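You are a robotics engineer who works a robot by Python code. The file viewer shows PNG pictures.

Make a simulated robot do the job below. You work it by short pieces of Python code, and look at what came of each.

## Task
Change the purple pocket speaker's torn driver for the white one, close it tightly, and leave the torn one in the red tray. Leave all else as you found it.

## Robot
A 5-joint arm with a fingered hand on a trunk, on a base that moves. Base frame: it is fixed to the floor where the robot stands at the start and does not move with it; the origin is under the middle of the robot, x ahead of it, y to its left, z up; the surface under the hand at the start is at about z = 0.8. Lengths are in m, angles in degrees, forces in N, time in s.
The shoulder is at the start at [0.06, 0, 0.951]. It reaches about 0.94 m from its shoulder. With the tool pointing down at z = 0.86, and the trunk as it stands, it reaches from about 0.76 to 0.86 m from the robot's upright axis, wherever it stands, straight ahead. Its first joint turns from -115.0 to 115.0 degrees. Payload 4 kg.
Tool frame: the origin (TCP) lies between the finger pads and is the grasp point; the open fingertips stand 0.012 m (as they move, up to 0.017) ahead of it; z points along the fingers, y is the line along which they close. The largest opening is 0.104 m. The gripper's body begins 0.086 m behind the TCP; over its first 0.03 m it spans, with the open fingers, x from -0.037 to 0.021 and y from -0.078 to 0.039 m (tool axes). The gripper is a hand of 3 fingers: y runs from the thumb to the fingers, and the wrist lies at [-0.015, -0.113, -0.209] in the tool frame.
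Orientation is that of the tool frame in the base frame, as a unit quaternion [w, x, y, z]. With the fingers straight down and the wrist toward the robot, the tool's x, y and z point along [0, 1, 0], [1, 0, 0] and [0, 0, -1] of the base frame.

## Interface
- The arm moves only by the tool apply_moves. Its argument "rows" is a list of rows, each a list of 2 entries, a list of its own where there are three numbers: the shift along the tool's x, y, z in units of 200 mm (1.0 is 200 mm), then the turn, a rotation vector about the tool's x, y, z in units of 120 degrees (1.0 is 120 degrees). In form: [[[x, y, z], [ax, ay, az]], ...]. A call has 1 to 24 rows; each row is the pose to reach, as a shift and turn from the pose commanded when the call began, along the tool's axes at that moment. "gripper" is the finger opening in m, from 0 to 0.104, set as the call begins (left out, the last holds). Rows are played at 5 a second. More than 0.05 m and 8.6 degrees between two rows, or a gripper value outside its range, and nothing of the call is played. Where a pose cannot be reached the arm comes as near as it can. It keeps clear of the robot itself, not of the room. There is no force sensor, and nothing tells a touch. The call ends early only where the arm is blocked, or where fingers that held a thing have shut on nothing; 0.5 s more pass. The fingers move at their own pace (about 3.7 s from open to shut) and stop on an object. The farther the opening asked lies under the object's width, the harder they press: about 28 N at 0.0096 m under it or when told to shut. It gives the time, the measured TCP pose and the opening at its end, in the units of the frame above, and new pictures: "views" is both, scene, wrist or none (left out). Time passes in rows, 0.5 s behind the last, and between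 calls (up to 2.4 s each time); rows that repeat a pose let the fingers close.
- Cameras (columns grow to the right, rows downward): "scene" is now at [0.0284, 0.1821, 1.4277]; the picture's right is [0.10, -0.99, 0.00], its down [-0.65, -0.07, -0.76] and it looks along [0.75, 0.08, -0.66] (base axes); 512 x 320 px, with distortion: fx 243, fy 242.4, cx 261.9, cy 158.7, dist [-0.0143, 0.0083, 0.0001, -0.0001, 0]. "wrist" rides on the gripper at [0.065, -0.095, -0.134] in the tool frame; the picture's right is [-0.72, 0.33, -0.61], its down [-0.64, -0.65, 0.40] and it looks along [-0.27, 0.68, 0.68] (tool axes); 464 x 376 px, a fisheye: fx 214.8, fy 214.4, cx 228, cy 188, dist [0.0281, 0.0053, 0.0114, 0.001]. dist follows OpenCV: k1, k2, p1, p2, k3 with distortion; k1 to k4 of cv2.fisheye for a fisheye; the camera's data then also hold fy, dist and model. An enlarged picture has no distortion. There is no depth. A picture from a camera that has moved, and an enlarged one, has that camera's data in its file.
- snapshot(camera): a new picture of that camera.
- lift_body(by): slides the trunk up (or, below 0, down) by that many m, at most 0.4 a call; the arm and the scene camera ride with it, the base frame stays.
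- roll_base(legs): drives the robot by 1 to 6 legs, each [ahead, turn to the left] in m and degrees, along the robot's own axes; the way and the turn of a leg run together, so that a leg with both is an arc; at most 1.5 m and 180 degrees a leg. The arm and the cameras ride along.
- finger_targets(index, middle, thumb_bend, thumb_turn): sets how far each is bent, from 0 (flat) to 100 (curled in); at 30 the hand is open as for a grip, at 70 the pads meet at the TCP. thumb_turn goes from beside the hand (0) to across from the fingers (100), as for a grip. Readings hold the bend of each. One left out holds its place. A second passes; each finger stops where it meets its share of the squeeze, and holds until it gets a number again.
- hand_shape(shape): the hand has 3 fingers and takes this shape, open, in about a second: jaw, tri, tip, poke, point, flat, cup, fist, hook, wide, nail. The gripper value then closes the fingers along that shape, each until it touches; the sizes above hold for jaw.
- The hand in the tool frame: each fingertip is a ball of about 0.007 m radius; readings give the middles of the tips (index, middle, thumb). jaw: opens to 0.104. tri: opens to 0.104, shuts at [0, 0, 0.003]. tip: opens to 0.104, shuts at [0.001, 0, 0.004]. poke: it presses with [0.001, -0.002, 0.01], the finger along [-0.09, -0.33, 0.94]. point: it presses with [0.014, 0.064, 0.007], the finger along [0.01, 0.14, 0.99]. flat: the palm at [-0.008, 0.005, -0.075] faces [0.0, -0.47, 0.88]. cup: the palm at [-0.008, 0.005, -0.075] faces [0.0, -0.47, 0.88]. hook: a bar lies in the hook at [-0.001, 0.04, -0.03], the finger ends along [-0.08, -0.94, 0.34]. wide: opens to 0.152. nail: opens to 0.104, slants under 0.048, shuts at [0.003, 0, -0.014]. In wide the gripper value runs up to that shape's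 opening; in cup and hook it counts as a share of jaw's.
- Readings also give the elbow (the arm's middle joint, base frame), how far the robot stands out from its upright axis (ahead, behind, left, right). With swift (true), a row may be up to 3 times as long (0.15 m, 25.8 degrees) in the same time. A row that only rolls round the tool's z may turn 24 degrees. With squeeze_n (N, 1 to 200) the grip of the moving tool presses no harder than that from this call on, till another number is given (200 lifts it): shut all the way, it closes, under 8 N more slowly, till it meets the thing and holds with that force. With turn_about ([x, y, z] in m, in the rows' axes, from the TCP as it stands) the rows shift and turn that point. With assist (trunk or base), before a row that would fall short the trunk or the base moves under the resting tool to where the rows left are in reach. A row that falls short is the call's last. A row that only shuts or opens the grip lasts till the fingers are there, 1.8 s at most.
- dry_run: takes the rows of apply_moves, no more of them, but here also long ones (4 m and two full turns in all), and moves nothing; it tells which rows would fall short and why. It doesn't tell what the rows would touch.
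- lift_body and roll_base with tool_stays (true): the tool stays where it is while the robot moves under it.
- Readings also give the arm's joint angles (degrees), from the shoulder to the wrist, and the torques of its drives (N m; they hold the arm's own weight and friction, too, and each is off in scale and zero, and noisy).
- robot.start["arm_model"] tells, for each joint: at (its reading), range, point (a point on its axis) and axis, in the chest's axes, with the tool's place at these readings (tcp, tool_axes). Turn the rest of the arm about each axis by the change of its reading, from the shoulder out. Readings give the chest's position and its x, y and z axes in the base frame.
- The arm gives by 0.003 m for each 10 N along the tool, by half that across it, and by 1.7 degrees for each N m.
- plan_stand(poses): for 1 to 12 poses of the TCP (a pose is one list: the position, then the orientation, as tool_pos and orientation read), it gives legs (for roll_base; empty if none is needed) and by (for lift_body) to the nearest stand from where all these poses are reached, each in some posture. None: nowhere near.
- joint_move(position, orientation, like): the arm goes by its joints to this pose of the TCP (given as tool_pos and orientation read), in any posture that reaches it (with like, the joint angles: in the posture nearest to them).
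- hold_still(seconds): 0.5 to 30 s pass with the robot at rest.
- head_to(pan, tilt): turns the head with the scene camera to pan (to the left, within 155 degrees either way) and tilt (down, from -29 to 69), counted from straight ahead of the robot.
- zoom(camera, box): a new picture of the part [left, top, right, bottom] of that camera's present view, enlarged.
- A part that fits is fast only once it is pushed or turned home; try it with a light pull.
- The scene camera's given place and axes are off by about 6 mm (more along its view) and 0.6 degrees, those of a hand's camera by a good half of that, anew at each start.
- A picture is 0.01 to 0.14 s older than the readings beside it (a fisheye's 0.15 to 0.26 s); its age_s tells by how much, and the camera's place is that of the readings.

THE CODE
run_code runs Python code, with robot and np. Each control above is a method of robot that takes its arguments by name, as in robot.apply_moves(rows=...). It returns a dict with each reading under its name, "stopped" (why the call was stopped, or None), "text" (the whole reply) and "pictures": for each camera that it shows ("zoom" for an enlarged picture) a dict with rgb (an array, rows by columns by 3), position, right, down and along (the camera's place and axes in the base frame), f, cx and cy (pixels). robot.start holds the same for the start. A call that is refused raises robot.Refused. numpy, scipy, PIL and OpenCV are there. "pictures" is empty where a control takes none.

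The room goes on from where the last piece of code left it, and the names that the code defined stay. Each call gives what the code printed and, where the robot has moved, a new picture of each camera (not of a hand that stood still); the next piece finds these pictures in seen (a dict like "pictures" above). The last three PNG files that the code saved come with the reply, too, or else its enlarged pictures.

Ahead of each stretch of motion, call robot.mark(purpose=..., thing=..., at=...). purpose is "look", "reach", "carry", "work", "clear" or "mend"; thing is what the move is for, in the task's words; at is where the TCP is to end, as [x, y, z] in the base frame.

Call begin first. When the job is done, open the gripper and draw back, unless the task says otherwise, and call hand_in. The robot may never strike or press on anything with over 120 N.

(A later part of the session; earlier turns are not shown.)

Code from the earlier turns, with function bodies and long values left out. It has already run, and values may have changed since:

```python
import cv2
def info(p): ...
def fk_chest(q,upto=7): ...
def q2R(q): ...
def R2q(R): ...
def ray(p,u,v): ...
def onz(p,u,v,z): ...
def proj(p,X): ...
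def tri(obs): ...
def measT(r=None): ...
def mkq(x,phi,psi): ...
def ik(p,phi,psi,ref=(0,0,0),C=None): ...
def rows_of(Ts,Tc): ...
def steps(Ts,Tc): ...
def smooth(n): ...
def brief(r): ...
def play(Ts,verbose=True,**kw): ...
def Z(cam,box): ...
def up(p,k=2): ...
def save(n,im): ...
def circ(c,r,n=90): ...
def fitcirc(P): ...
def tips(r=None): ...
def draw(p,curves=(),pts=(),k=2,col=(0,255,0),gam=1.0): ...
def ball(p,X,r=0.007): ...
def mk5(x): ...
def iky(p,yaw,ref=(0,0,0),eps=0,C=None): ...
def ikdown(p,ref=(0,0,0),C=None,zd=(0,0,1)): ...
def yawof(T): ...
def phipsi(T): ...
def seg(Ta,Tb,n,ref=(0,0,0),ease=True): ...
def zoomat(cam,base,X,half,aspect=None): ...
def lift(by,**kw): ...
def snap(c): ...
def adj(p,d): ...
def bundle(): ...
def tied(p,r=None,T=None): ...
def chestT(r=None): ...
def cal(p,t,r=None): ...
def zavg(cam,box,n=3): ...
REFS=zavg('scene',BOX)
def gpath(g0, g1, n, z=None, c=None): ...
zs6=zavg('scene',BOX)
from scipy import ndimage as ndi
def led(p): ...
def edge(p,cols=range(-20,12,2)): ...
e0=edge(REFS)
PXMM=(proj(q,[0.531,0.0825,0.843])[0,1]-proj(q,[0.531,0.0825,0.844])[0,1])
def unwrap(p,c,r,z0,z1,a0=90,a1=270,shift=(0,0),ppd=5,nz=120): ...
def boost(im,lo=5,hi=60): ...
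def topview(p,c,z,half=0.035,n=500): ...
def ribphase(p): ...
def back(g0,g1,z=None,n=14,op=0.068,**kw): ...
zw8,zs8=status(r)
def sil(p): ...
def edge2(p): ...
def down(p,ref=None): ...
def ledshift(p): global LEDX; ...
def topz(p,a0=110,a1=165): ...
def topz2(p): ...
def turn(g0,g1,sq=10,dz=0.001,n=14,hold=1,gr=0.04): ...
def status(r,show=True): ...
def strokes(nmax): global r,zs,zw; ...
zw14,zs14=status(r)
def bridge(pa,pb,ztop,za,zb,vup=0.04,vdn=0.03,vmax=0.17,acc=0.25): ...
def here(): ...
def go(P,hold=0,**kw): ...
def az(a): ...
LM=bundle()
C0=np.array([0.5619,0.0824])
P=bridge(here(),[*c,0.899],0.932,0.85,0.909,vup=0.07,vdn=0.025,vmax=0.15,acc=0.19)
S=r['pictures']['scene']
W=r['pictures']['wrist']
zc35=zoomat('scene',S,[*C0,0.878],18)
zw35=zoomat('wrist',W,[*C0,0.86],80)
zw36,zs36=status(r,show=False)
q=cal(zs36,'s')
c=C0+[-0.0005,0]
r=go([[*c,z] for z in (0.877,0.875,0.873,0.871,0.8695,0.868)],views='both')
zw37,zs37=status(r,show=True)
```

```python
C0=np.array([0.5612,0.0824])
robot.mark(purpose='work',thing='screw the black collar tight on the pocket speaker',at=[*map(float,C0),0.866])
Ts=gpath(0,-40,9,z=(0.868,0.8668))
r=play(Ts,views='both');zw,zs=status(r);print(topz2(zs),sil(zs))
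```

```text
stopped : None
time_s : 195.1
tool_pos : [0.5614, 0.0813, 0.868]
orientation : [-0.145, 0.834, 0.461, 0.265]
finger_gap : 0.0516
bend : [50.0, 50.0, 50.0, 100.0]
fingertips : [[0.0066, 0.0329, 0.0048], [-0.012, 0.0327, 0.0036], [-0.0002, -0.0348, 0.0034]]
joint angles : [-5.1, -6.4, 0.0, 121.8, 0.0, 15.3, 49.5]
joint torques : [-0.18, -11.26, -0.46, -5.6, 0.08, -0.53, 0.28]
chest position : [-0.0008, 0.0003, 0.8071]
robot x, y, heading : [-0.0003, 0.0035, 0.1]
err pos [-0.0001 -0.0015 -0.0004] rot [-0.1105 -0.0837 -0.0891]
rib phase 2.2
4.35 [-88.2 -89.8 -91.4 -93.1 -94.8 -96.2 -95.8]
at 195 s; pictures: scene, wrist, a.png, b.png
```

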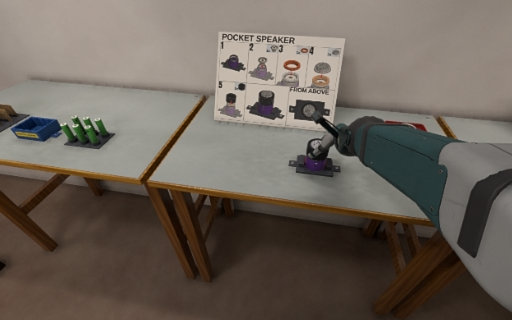

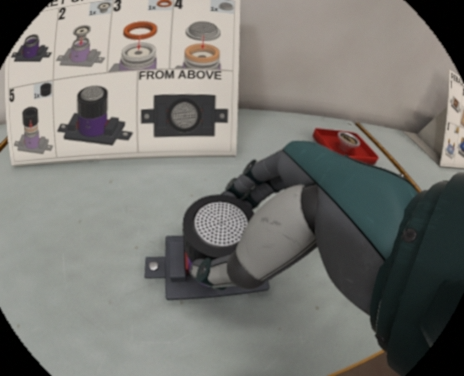

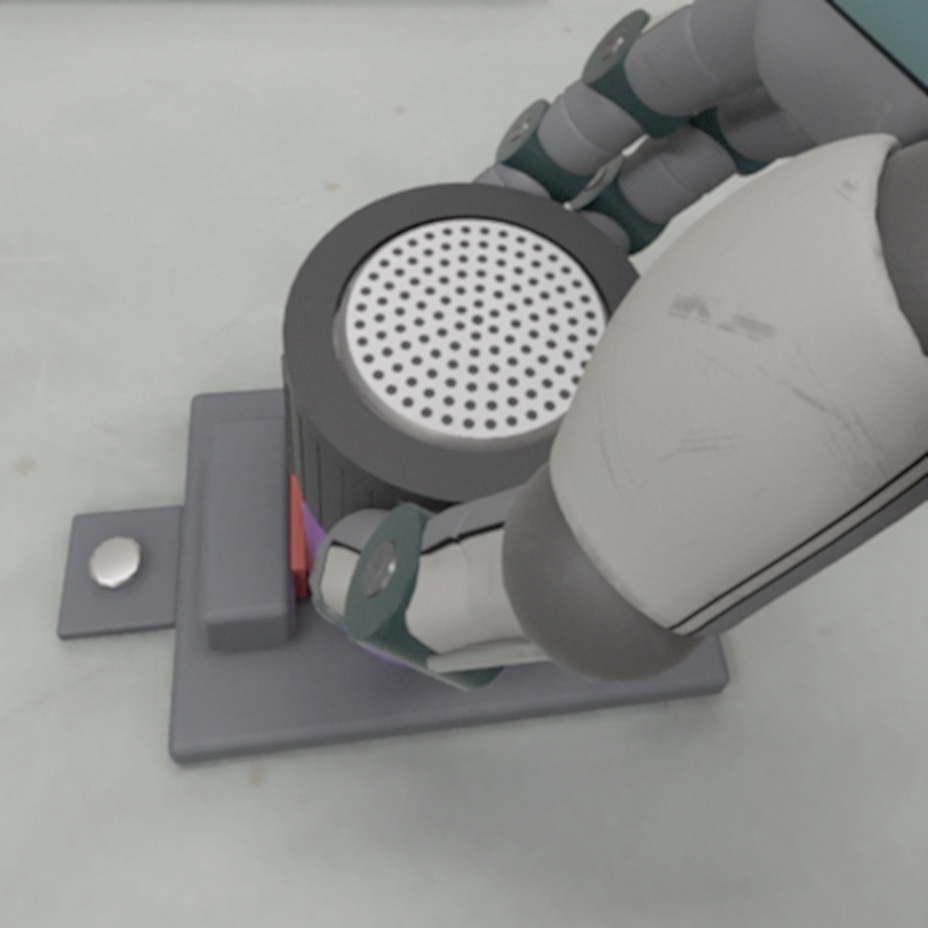

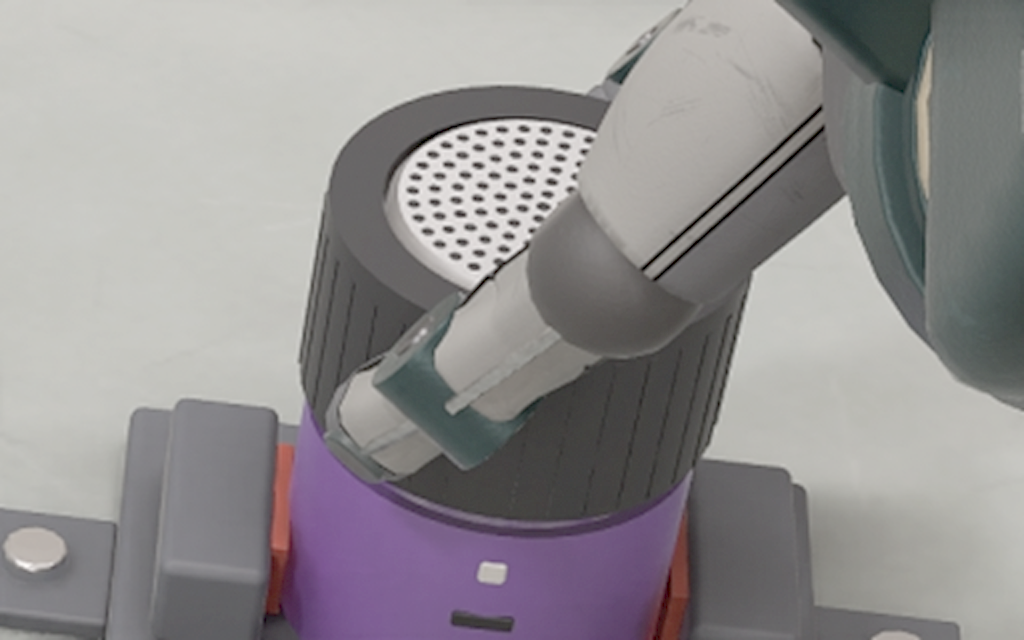

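```python
def farrow(p):
    cx,cy=led(p);g=p['rgb'].astype(float).mean(2);out=[]
    for c in range(-40,16,4):
        ys=np.arange(cy-262,cy-215,0.05);v=ndi.map_coordinates(g,[ys,np.full_like(ys,cx+c)],order=1)
        hi=np.median(v[:100]);i=np.argmax(v<0.63*hi);out.append(cy-ys[i])
    return np.array(out)
q=cal(REFS,'s');PXF=proj(q,[0.59,0.0775,0.875])[0,1]-proj(q,[0.59,0.0775,0.876])[0,1];f0=farrow(REFS)
def farz(p): return float(np.median(farrow(p)-f0)/PXF)
print([round(farz(p),2) for p in (zs8,zs)])
LOG2=[farz(zs)]
def screw(nmax,stop=0.55):
    global zw,zs,r
    for i in range(nmax):
        r=back(-40,40,z=0.8632+LOG2[-1]/1000)
        if r['stopped']: break
        r=turn(40,-40,sq=10,dz=-0.0008);zw,zs=status(r)
        h=farz(zs);d=h-LOG2[-1];LOG2.append(h);print('== stroke',len(LOG2),'height %.2f d %.2f'%(h,d),sil(zs))
        if r['stopped'] or not -0.48<d<-0.18 or abs(sil(zs)[4]+94.8)>0.6 or h<stop: break
screw(3)
```

```text
[0.22, 4.13]
err pos [-0.0004 -0.0009 -0.0006] rot [-0.0043 -0.1639  0.1013]
err pos [-0.001  -0.0013 -0.0004] rot [-0.1172 -0.3581 -0.0331]
[-0.1, -13.43, -0.87, -7.27, 0.04, -1.34, 0.46] 0.0519 [[0.0054, 0.0331, 0.0036], [-0.0107, 0.0328, 0.0042], [-0.0003, -0.0343, 0.0025]]
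rib phase 2.8
== stroke 2 height 3.82 d -0.31 [-88.3 -89.8 -91.7 -93.4 -94.9 -95.5 -96. ]
err pos [ 0.001   0.0001 -0.001 ] rot [-0.0749 -0.2782  0.011 ]
err pos [-0.0007 -0.001  -0.0021] rot [ 0.1224 -0.2131  0.2063]
[-0.49, -13.54, -0.65, -8.07, 0.06, -1.73, 0.5] 0.0518 [[0.0056, 0.0323, 0.0039], [-0.0114, 0.0337, 0.0036], [0.0007, -0.0356, 0.0031]]
rib phase 7.4
== stroke 3 height 3.47 d -0.35 [-88.3 -89.9 -91.8 -93.2 -94.9 -95.6 -96.4]
err pos [ 0.      0.0003 -0.001 ] rot [-0.1378 -0.1365  0.0302]
err pos [-0.0007 -0.0002 -0.0034] rot [ 0.1921 -0.2786  0.1705]
[-0.85, -13.43, -0.58, -7.32, 0.04, -1.27, 0.43] 0.0519 [[0.005, 0.0329, 0.0046], [-0.0107, 0.0343, 0.0026], [0.0, -0.0336, 0.003]]
rib phase 5.1
== stroke 4 height 3.18 d -0.29 [-88.2 -90.  -91.8 -93.3 -94.8 -96.2 -97.2]
at 219 s; pictures: scene, wrist, a.png, b.png
```

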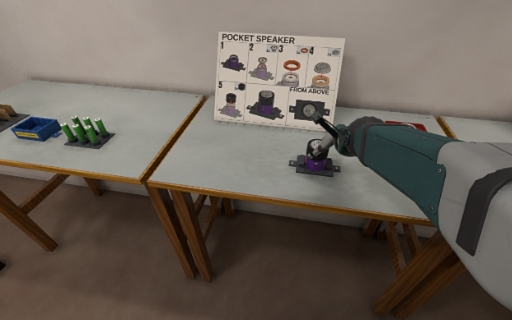

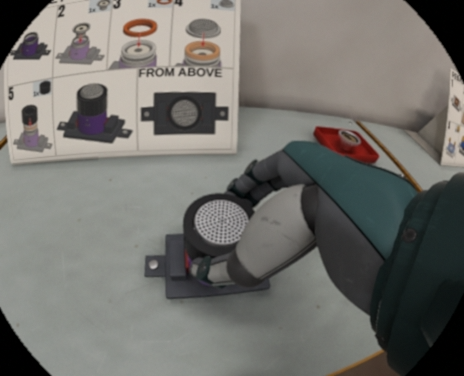

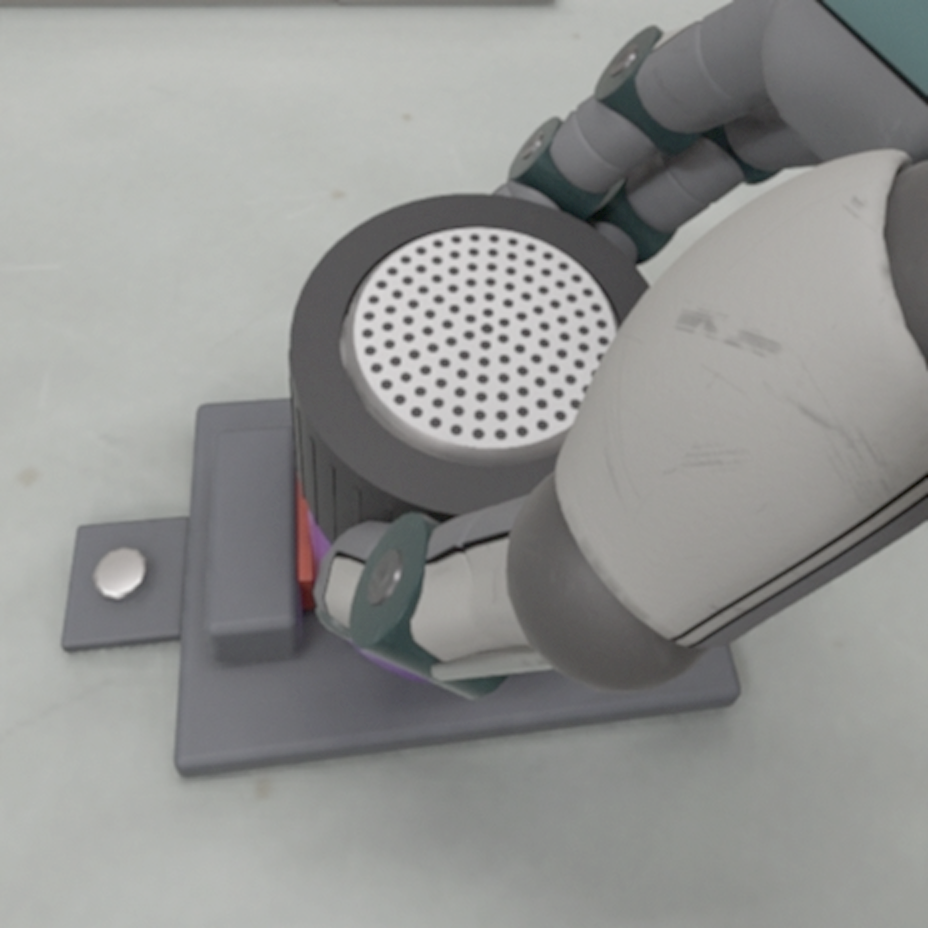

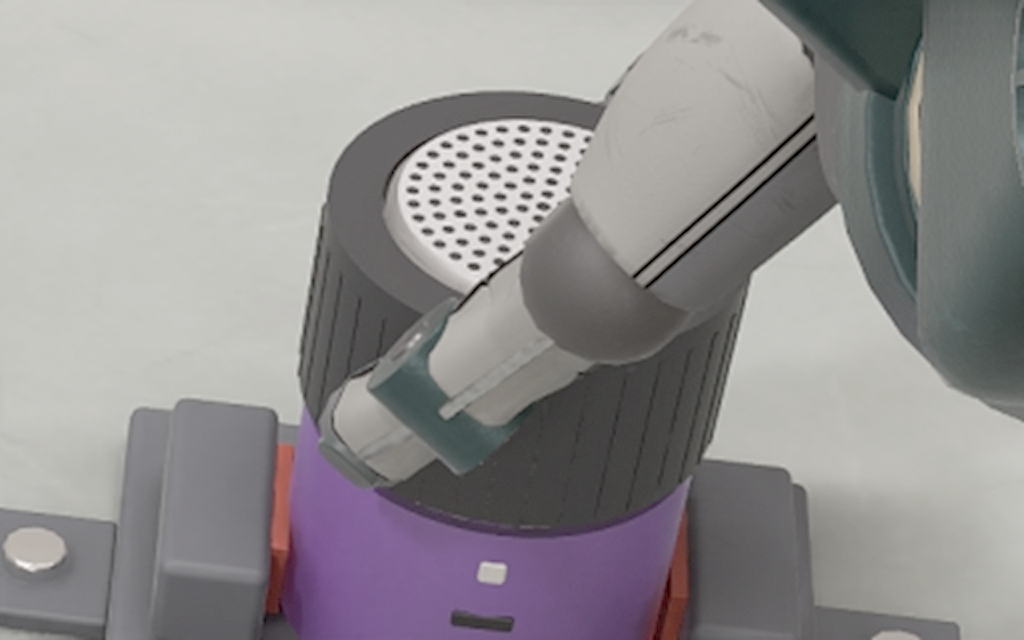

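```python
screw(5)
```

```text
err pos [0.0006 0.0007 0.0008] rot [ 0.0979 -0.2033  0.0702]
err pos [ 0.0016 -0.0008 -0.0033] rot [ 0.1752 -0.3087  0.2231]
[-3.61, -13.25, -0.6, -7.22, 0.06, -1.35, 0.57] 0.0515 [[0.005, 0.032, 0.0041], [-0.0121, 0.0321, 0.0041], [-0.0003, -0.0346, 0.0034]]
rib phase 2.2
== stroke 5 height 2.87 d -0.31 [-88.3 -89.9 -91.4 -93.2 -95.  -96.4 -96.7]
err pos [ 0.0003  0.0004 -0.0004] rot [-0.1378 -0.1365  0.0302]
err pos [-0.0001 -0.0007 -0.0011] rot [ 0.0796 -0.3616  0.1928]
[0.27, -14.56, -0.46, -7.9, 0.13, -1.62, 0.41] 0.0522 [[0.0059, 0.0326, 0.0044], [-0.0108, 0.0344, 0.0044], [-0.0002, -0.0342, 0.0025]]
rib phase 7.8
== stroke 6 height 2.54 d -0.32 [-88.4 -90.  -91.5 -93.4 -95.1 -96.4 -96.5]
err pos [ 0.0006  0.0019 -0.0019] rot [0.0625 0.0718 0.0378]
err pos [-0.0006 -0.0014 -0.0016] rot [ 0.2404 -0.2393  0.3492]
[-2.94, -13.26, -0.57, -7.23, 0.07, -1.26, 0.53] 0.0515 [[0.0057, 0.0325, 0.0038], [-0.0123, 0.0315, 0.0036], [-0.0004, -0.036, 0.0034]]
rib phase 7.2
== stroke 7 height 2.25 d -0.30 [-88.3 -90.1 -91.5 -93.1 -94.9 -96.5 -96.4]
err pos [ 0.0005 -0.0013 -0.0024] rot [ 0.0979 -0.2033  0.0702]
err pos [ 0.0008 -0.0008 -0.0021] rot [ 0.074  -0.2524  0.0277]
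[-2.05, -13.33, -0.62, -7.24, 0.06, -1.27, 0.47] 0.0516 [[0.0058, 0.0323, 0.0045], [-0.0132, 0.0333, 0.0035], [-0.0008, -0.0347, 0.0038]]
rib phase 3.0
== stroke 8 height 1.90 d -0.34 [-88.  -89.7 -91.4 -93.1 -94.6 -96.  -97.7]
err pos [ 0.0009  0.0001 -0.0013] rot [-0.0043 -0.1638  0.1013]
err pos [-0.0008 -0.003  -0.0009] rot [-0.016  -0.4144  0.1624]
[-0.5, -12.82, -0.63, -7.78, 0.07, -1.58, 0.55] 0.0515 [[0.0045, 0.0335, 0.0051], [-0.0112, 0.0322, 0.0042], [-0.0009, -0.0351, 0.0033]]
rib phase 1.0
== stroke 9 height 1.55 d -0.35 [-88.2 -89.8 -91.4 -93.1 -94.8 -96.2 -97.8]
at 259 s; pictures: scene, wrist, a.png, b.png
```

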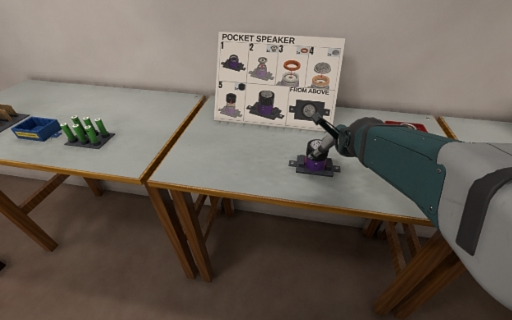

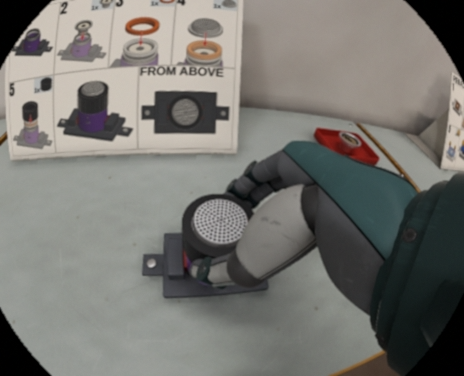

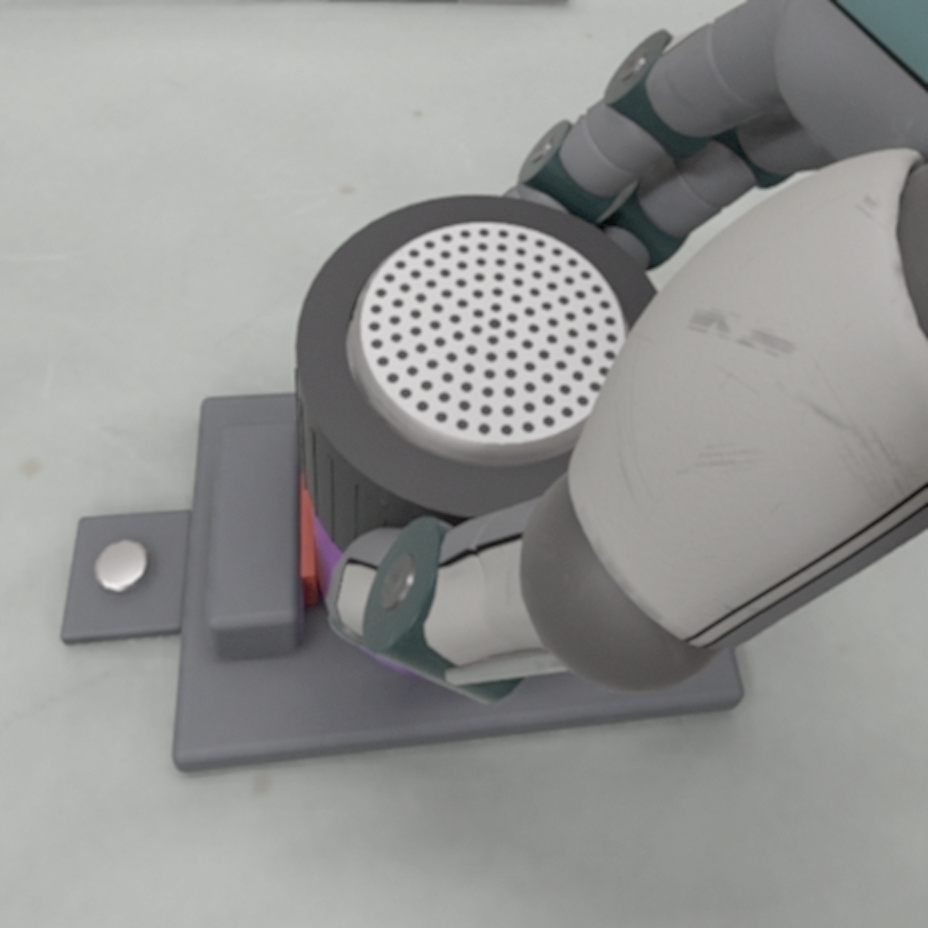

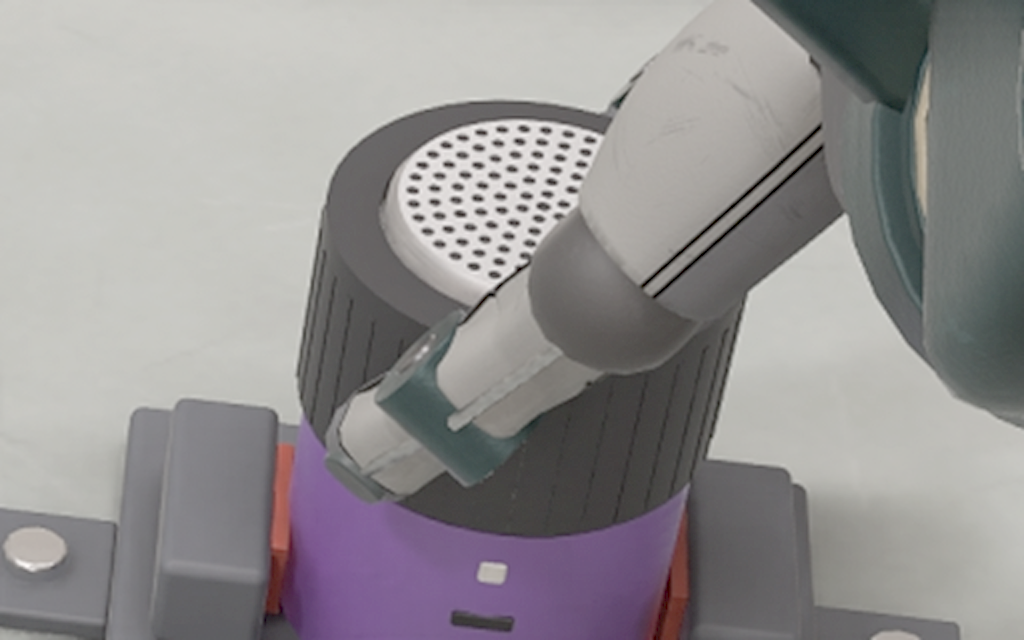

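```python
screw(4,stop=0.4)
```

```text
err pos [ 0.0008  0.     -0.0017] rot [-0.0355 -0.1759 -0.001 ]
err pos [ 0.0003 -0.0022 -0.0003] rot [-0.2227 -0.1667 -0.0666]
[-2.11, -13.18, -0.56, -7.18, 0.07, -1.18, 0.57] 0.0511 [[0.0063, 0.0334, 0.0046], [-0.011, 0.0319, 0.0048], [-0.0007, -0.0349, 0.003]]
rib phase 3.1
== stroke 10 height 1.30 d -0.25 [-88.3 -90.  -91.8 -93.3 -94.9 -96.3 -97.1]
err pos [ 0.0005 -0.0003 -0.0012] rot [ 0.2755  0.0832 -0.1387]
err pos [-0.0004 -0.0012 -0.0027] rot [ 0.0436 -0.2357  0.1233]
[-1.07, -13.72, -0.71, -8.09, 0.05, -1.76, 0.61] 0.0519 [[0.0057, 0.0325, 0.0044], [-0.0109, 0.0324, 0.0035], [-0.0014, -0.0342, 0.0033]]
rib phase 4.1
== stroke 11 height 1.01 d -0.30 [-88.2 -90.  -91.8 -93.3 -94.8 -96.3 -97. ]
err pos [ 0.0016  0.0001 -0.0011] rot [-0.0355 -0.1759 -0.001 ]
err pos [-0.0009 -0.0003 -0.0005] rot [ 0.0965 -0.3314  0.1401]
[-0.97, -11.89, -0.71, -7.96, 0.05, -1.46, 0.44] 0.0516 [[0.0058, 0.0334, 0.0049], [-0.0113, 0.0336, 0.0028], [0.0003, -0.0343, 0.0028]]
rib phase 6.4
== stroke 12 height 0.64 d -0.37 [-88.  -89.9 -91.6 -93.2 -94.7 -96.3 -97.9]
err pos [ 0.0003  0.0002 -0.0009] rot [ 0.0979 -0.2033  0.0702]
err pos [-0.0006 -0.0016 -0.0012] rot [ 0.074  -0.2523  0.0277]
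[-1.87, -12.56, -0.6, -7.87, 0.07, -1.6, 0.58] 0.0514 [[0.0045, 0.032, 0.0038], [-0.0106, 0.0316, 0.0047], [-0.0008, -0.0362, 0.0024]]
rib phase 7.4
== stroke 13 height 0.31 d -0.33 [-88.4 -90.2 -91.7 -93.2 -94.7 -96.6 -98.2]
at 291 s; pictures: scene, wrist, a.png, b.png
```

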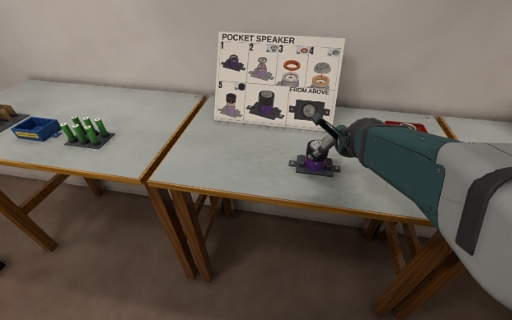

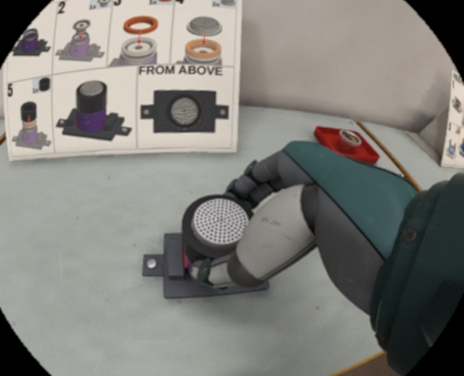

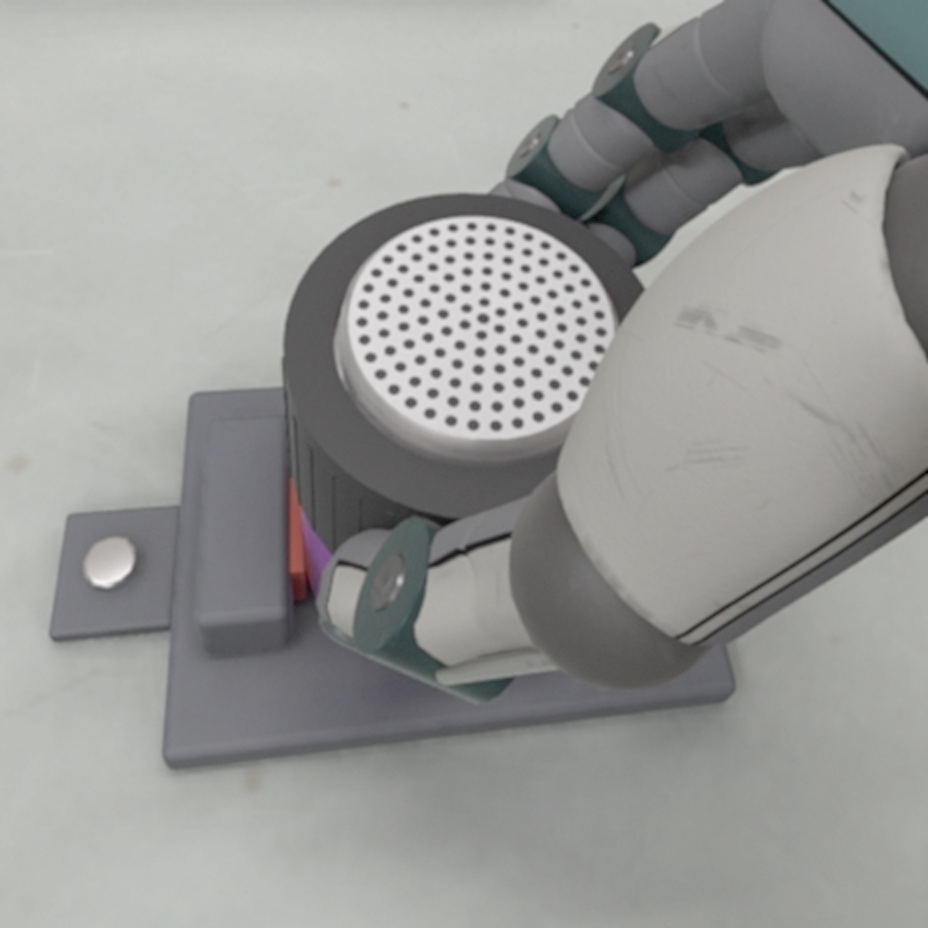

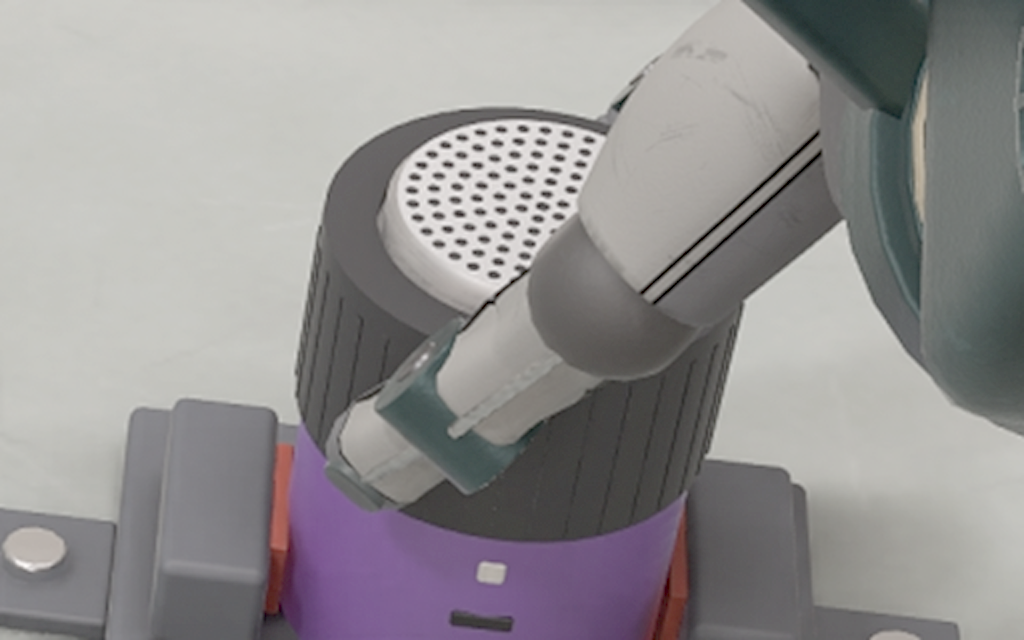

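```python
r=back(-40,40,z=0.8638)
r=turn(40,-40,sq=20,dz=-0.0015,n=16,gr=0.035);zw,zs=status(r);brief(r)
h=farz(zs);LOG2.append(h);print('height',h,np.median(edge(zs)-e0)/PXMM,sil(zs),led(zs));zsA=zs
```

```text
err pos [0.001  0.0008 0.0006] rot [-0.1378 -0.1364  0.0302]
err pos [-0.0007 -0.0028 -0.0011] rot [-0.0092 -0.14    0.1065]
[-1.92, -11.07, -0.94, -6.13, 0.04, -1.04, 0.54] 0.0483 [[0.0061, 0.0328, 0.0046], [-0.012, 0.0307, 0.0028], [-0.002, -0.0352, 0.003]]
rib phase 7.0
stopped : None
time_s : 299.6
tool_pos : [0.5608, 0.08, 0.8628]
orientation : [-0.146, 0.835, 0.46, 0.264]
finger_gap : 0.0483
bend : [51.0, 52.0, 53.0, 100.0]
fingertips : [[0.0061, 0.0328, 0.0046], [-0.012, 0.0307, 0.0028], [-0.002, -0.0352, 0.003]]
joint angles : [-5.0, -6.1, 0.0, 122.0, 0.0, 15.0, 49.3]
joint torques : [-1.92, -11.07, -0.94, -6.13, 0.04, -1.04, 0.54]
chest position : [0.0003, -0.0002, 0.8062]
robot x, y, heading : [-0.0003, 0.0035, 0.1]
height 0.0 0.11284205815535316 [-88.1 -89.7 -91.2 -93.  -94.7 -96.2 -97.7] (np.float64(244.4758907045272), np.float64(286.0742030538441))
at 300 s; pictures: scene, wrist, a.png, b.png
```

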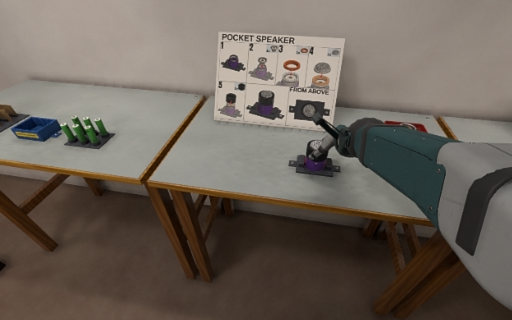

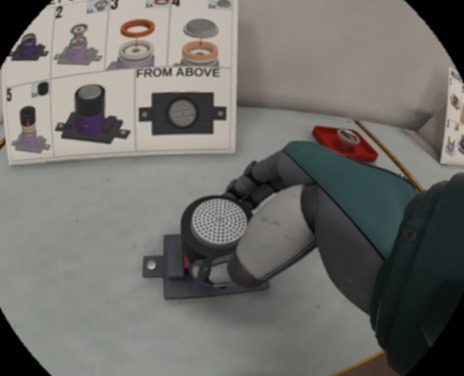

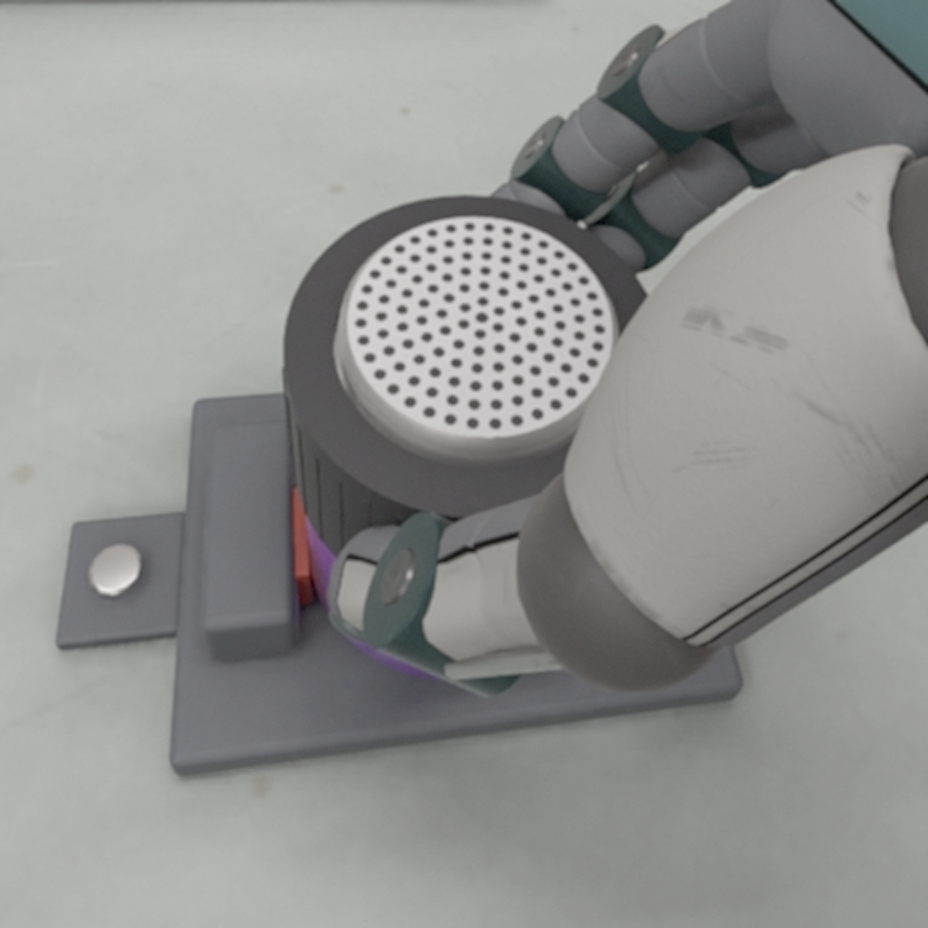

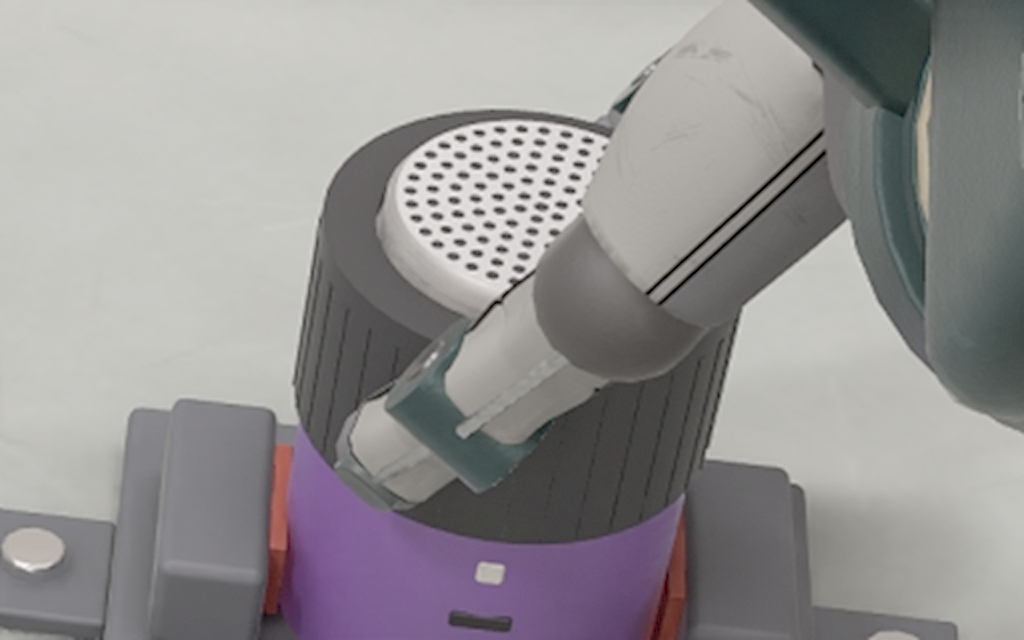

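```python
r=back(-40,25,z=0.8635,n=12)
r=turn(25,0,sq=28,dz=-0.0008,n=7,hold=2,gr=0.032);zw,zs=status(r);brief(r)
print('height',np.median(edge(zs)-e0)/PXMM,topz2(zs),sil(zs),led(zs));zsB=zs;zwB=zw;RB=r
```

```text
err pos [ 0.0023 -0.0001 -0.0002] rot [-0.1785 -0.1403  0.1248]
err pos [ 0.0026 -0.0016 -0.001 ] rot [ 0.0221 -0.3259 -0.3035]
[-0.42, -15.35, -0.91, -5.63, 0.06, -0.2, 0.49] 0.0444 [[0.0059, 0.0309, 0.0039], [-0.0116, 0.0286, 0.0033], [-0.0007, -0.0346, 0.0025]]
rib phase 2.9
stopped : None
time_s : 306.0
tool_pos : [0.5636, 0.0821, 0.8627]
orientation : [0.002, 0.655, 0.755, -0.002]
finger_gap : 0.0444
bend : [51.0, 53.0, 54.0, 100.0]
fingertips : [[0.0059, 0.0309, 0.0039], [-0.0116, 0.0286, 0.0033], [-0.0007, -0.0346, 0.0025]]
joint angles : [-7.6, 1.5, 0.0, 106.2, 0.0, 35.3, -0.5]
joint torques : [-0.42, -15.35, -0.91, -5.63, 0.06, -0.2, 0.49]
chest position : [0.0007, -0.0, 0.8062]
robot x, y, heading : [-0.0003, 0.0035, 0.1]
height -0.07522803877024256 0.0 [-88.5 -90.1 -91.6 -93.4 -95.2 -96.6 -98.3] (np.float64(246.04927408710955), np.float64(286.01946766388033))
at 306 s; pictures: scene, wrist, a.png, b.png
```

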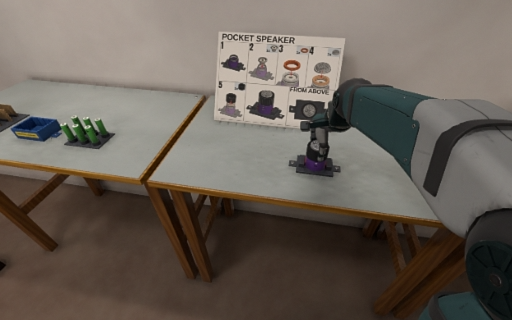

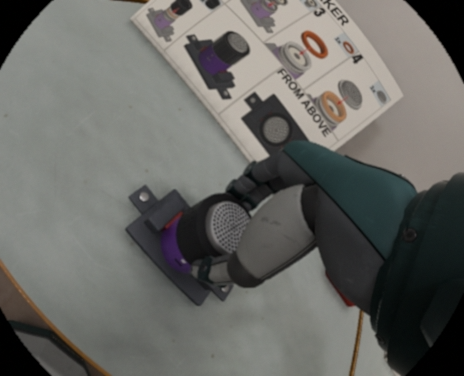

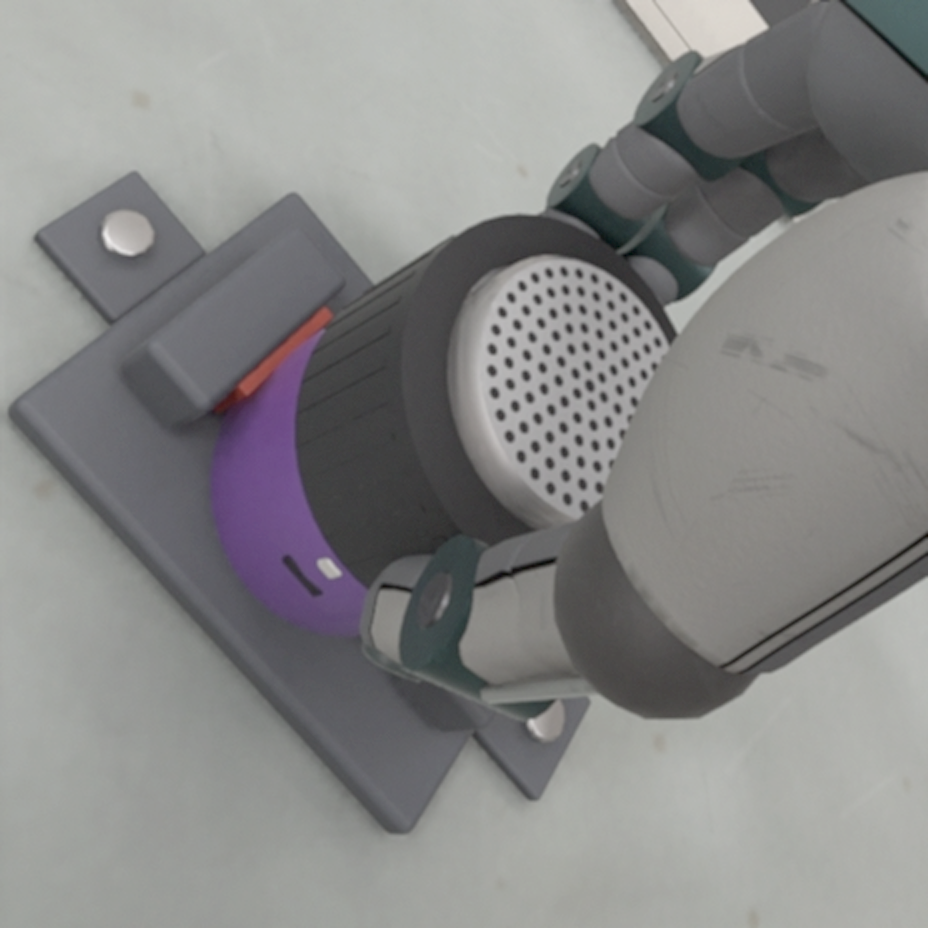

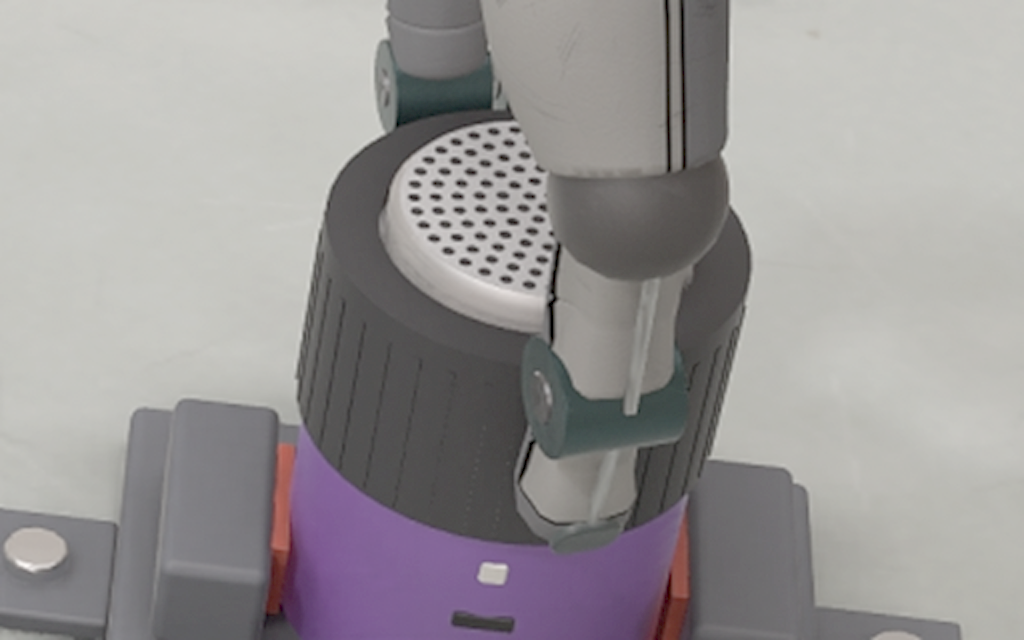

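```python
def gpolar(p):
    q=cal(p,'s');a=np.radians(np.arange(20,165,0.5));rr=np.linspace(0.003,0.019,65);A,Rr=np.meshgrid(a,rr)
    G=LM['grille'];P=np.stack([G[0]+Rr*np.cos(A),G[1]+Rr*np.sin(A),np.full_like(A,G[2])],-1).reshape(-1,3)
    uv=(proj(q,P)+ledshift(p)-0.5).reshape(65,-1,2).astype(np.float32)
    g=cv2.remap(np.ascontiguousarray(p['rgb'][:,:,1]),uv[...,0],uv[...,1],cv2.INTER_LINEAR).astype(float);g-=g.mean(1,keepdims=True);return g/g.std()
def grot(pa,pb):
    A,B=gpolar(pa),gpolar(pb);n=A.shape[1];sc=[]
    for s in range(-120,121):
        sc.append((A[:,max(0,-s):n-max(0,s)]*B[:,max(0,s):n-max(0,-s)]).mean())
    return (np.argmax(sc)-120)/2,round(max(sc),2)
print('grille turn',grot(REFS,zs6),grot(zs37,zsA),grot(zsA,zsB))
r=play(gpath(0,-14,5,z=(0.8627,0.8624)),views='both');zw,zs=status(r)
print('height',np.median(edge(zs)-e0)/PXMM,topz2(zs),led(zs),'grille',grot(zsB,zs));zsC=zs
```

```text
grille turn (np.float64(19.0), np.float64(0.91)) (np.float64(-0.5), np.float64(0.96)) (np.float64(-4.5), np.float64(0.91))
stopped : None
time_s : 307.4
tool_pos : [0.5624, 0.0833, 0.8631]
orientation : [-0.056, 0.737, 0.671, 0.06]
finger_gap : 0.0432
bend : [51.0, 52.0, 58.0, 100.0]
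fingertips : [[0.0075, 0.0303, 0.004], [-0.0111, 0.0307, 0.0045], [-0.0059, -0.034, 0.0025]]
joint angles : [-6.8, 0.3, 0.0, 108.4, 0.0, 33.4, 15.3]
joint torques : [-1.33, -14.66, -0.73, -5.86, 0.04, -0.28, 0.77]
chest position : [0.0006, -0.0001, 0.8062]
robot x, y, heading : [-0.0003, 0.0035, 0.1]
err pos [ 0.0011 -0.0002 -0.0005] rot [ 0.2543 -0.5484 -0.8007]
rib phase 9.8
height -0.1504560775404958 0.049999999999998934 (np.float64(245.57430322655256), np.float64(285.8766046027524)) grille (np.float64(0.0), np.float64(0.99))
at 307 s; pictures: scene, wrist, a.png, b.png
```

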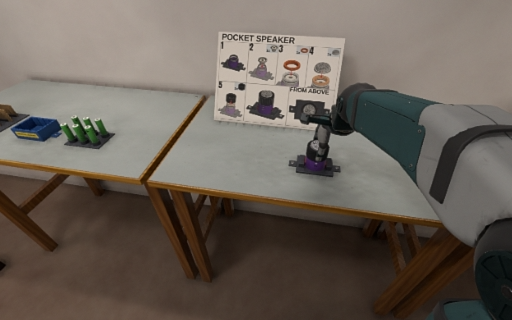

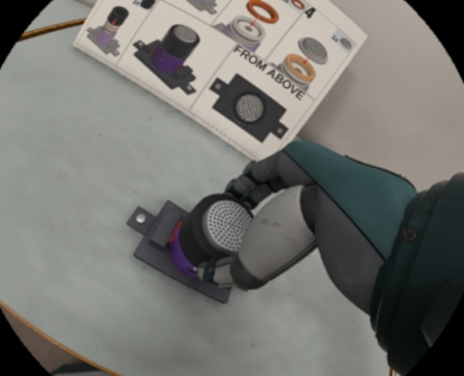

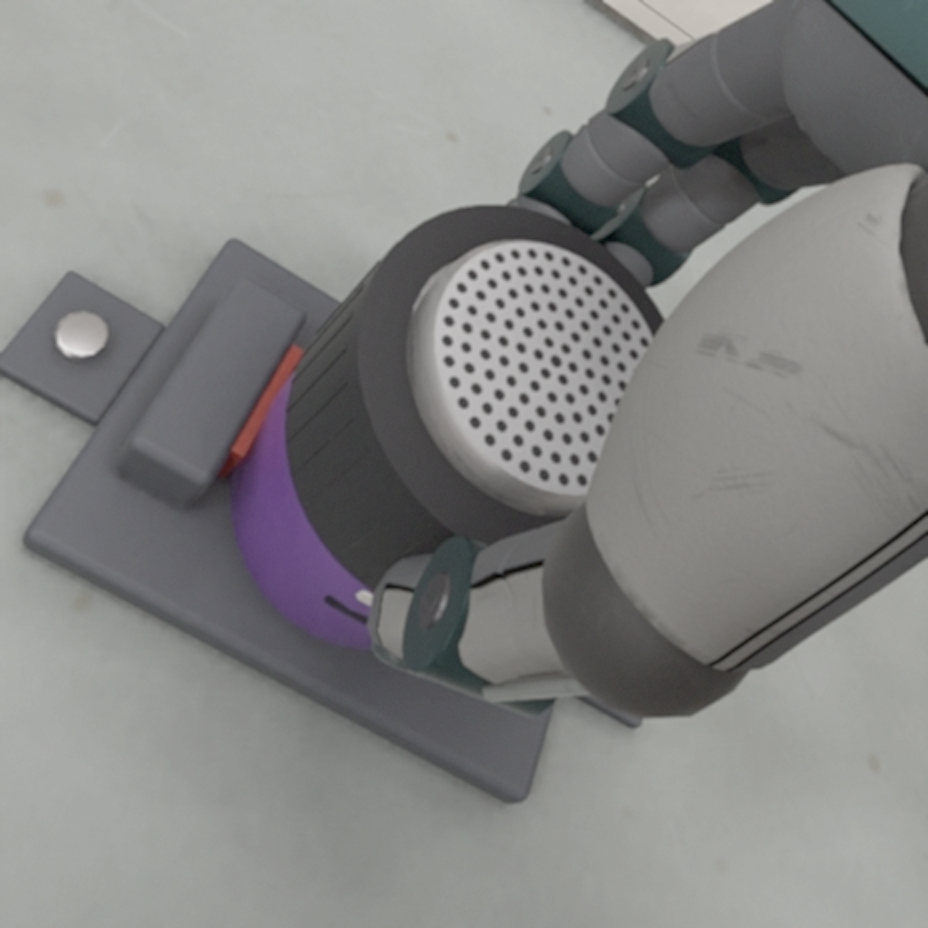

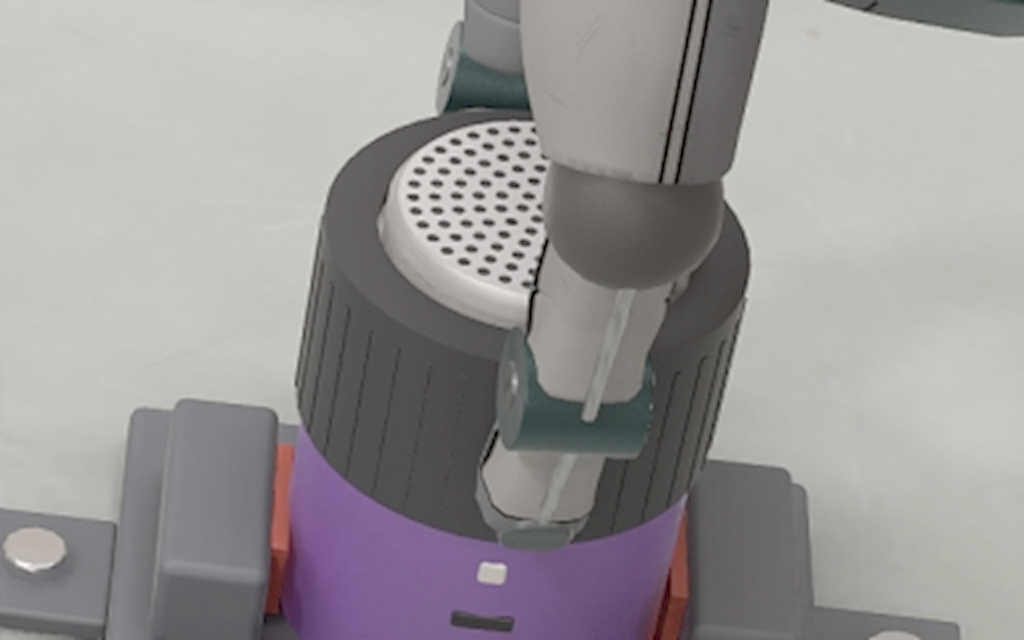

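```python
r=play(gpath(-14,-22,3,z=(0.8624,0.8623)),views='both');zw,zs=status(r)
print('height',np.median(edge(zs)-e0)/PXMM,topz2(zs),farz(zs),led(zs),'grille',grot(zsC,zs));zsD=zs
```

```text
stopped : None
time_s : 308.5
tool_pos : [0.5607, 0.086, 0.863]
orientation : [-0.083, 0.775, 0.618, 0.107]
finger_gap : 0.0433
bend : [51.0, 50.0, 58.0, 100.0]
fingertips : [[0.0075, 0.0303, 0.004], [-0.011, 0.0326, 0.0046], [-0.0102, -0.0325, 0.0012]]
joint angles : [-6.6, -1.0, 0.0, 111.0, 0.0, 30.2, 24.7]
joint torques : [-8.01, -12.96, -0.57, -6.08, 0.05, -0.58, 1.39]
chest position : [0.0005, -0.0008, 0.8062]
robot x, y, heading : [-0.0003, 0.0035, 0.1]
err pos [-0.0007  0.0027 -0.0006] rot [ 0.1584 -0.7048 -1.3076]
rib phase 9.0
height -1.4105257269420535 -0.05000000000000071 2.9826299346084766 (np.float64(241.48625866050807), np.float64(285.8735565819861)) grille (np.float64(0.0), np.float64(0.99))
at 308 s; pictures: scene, wrist, a.png, b.png
```

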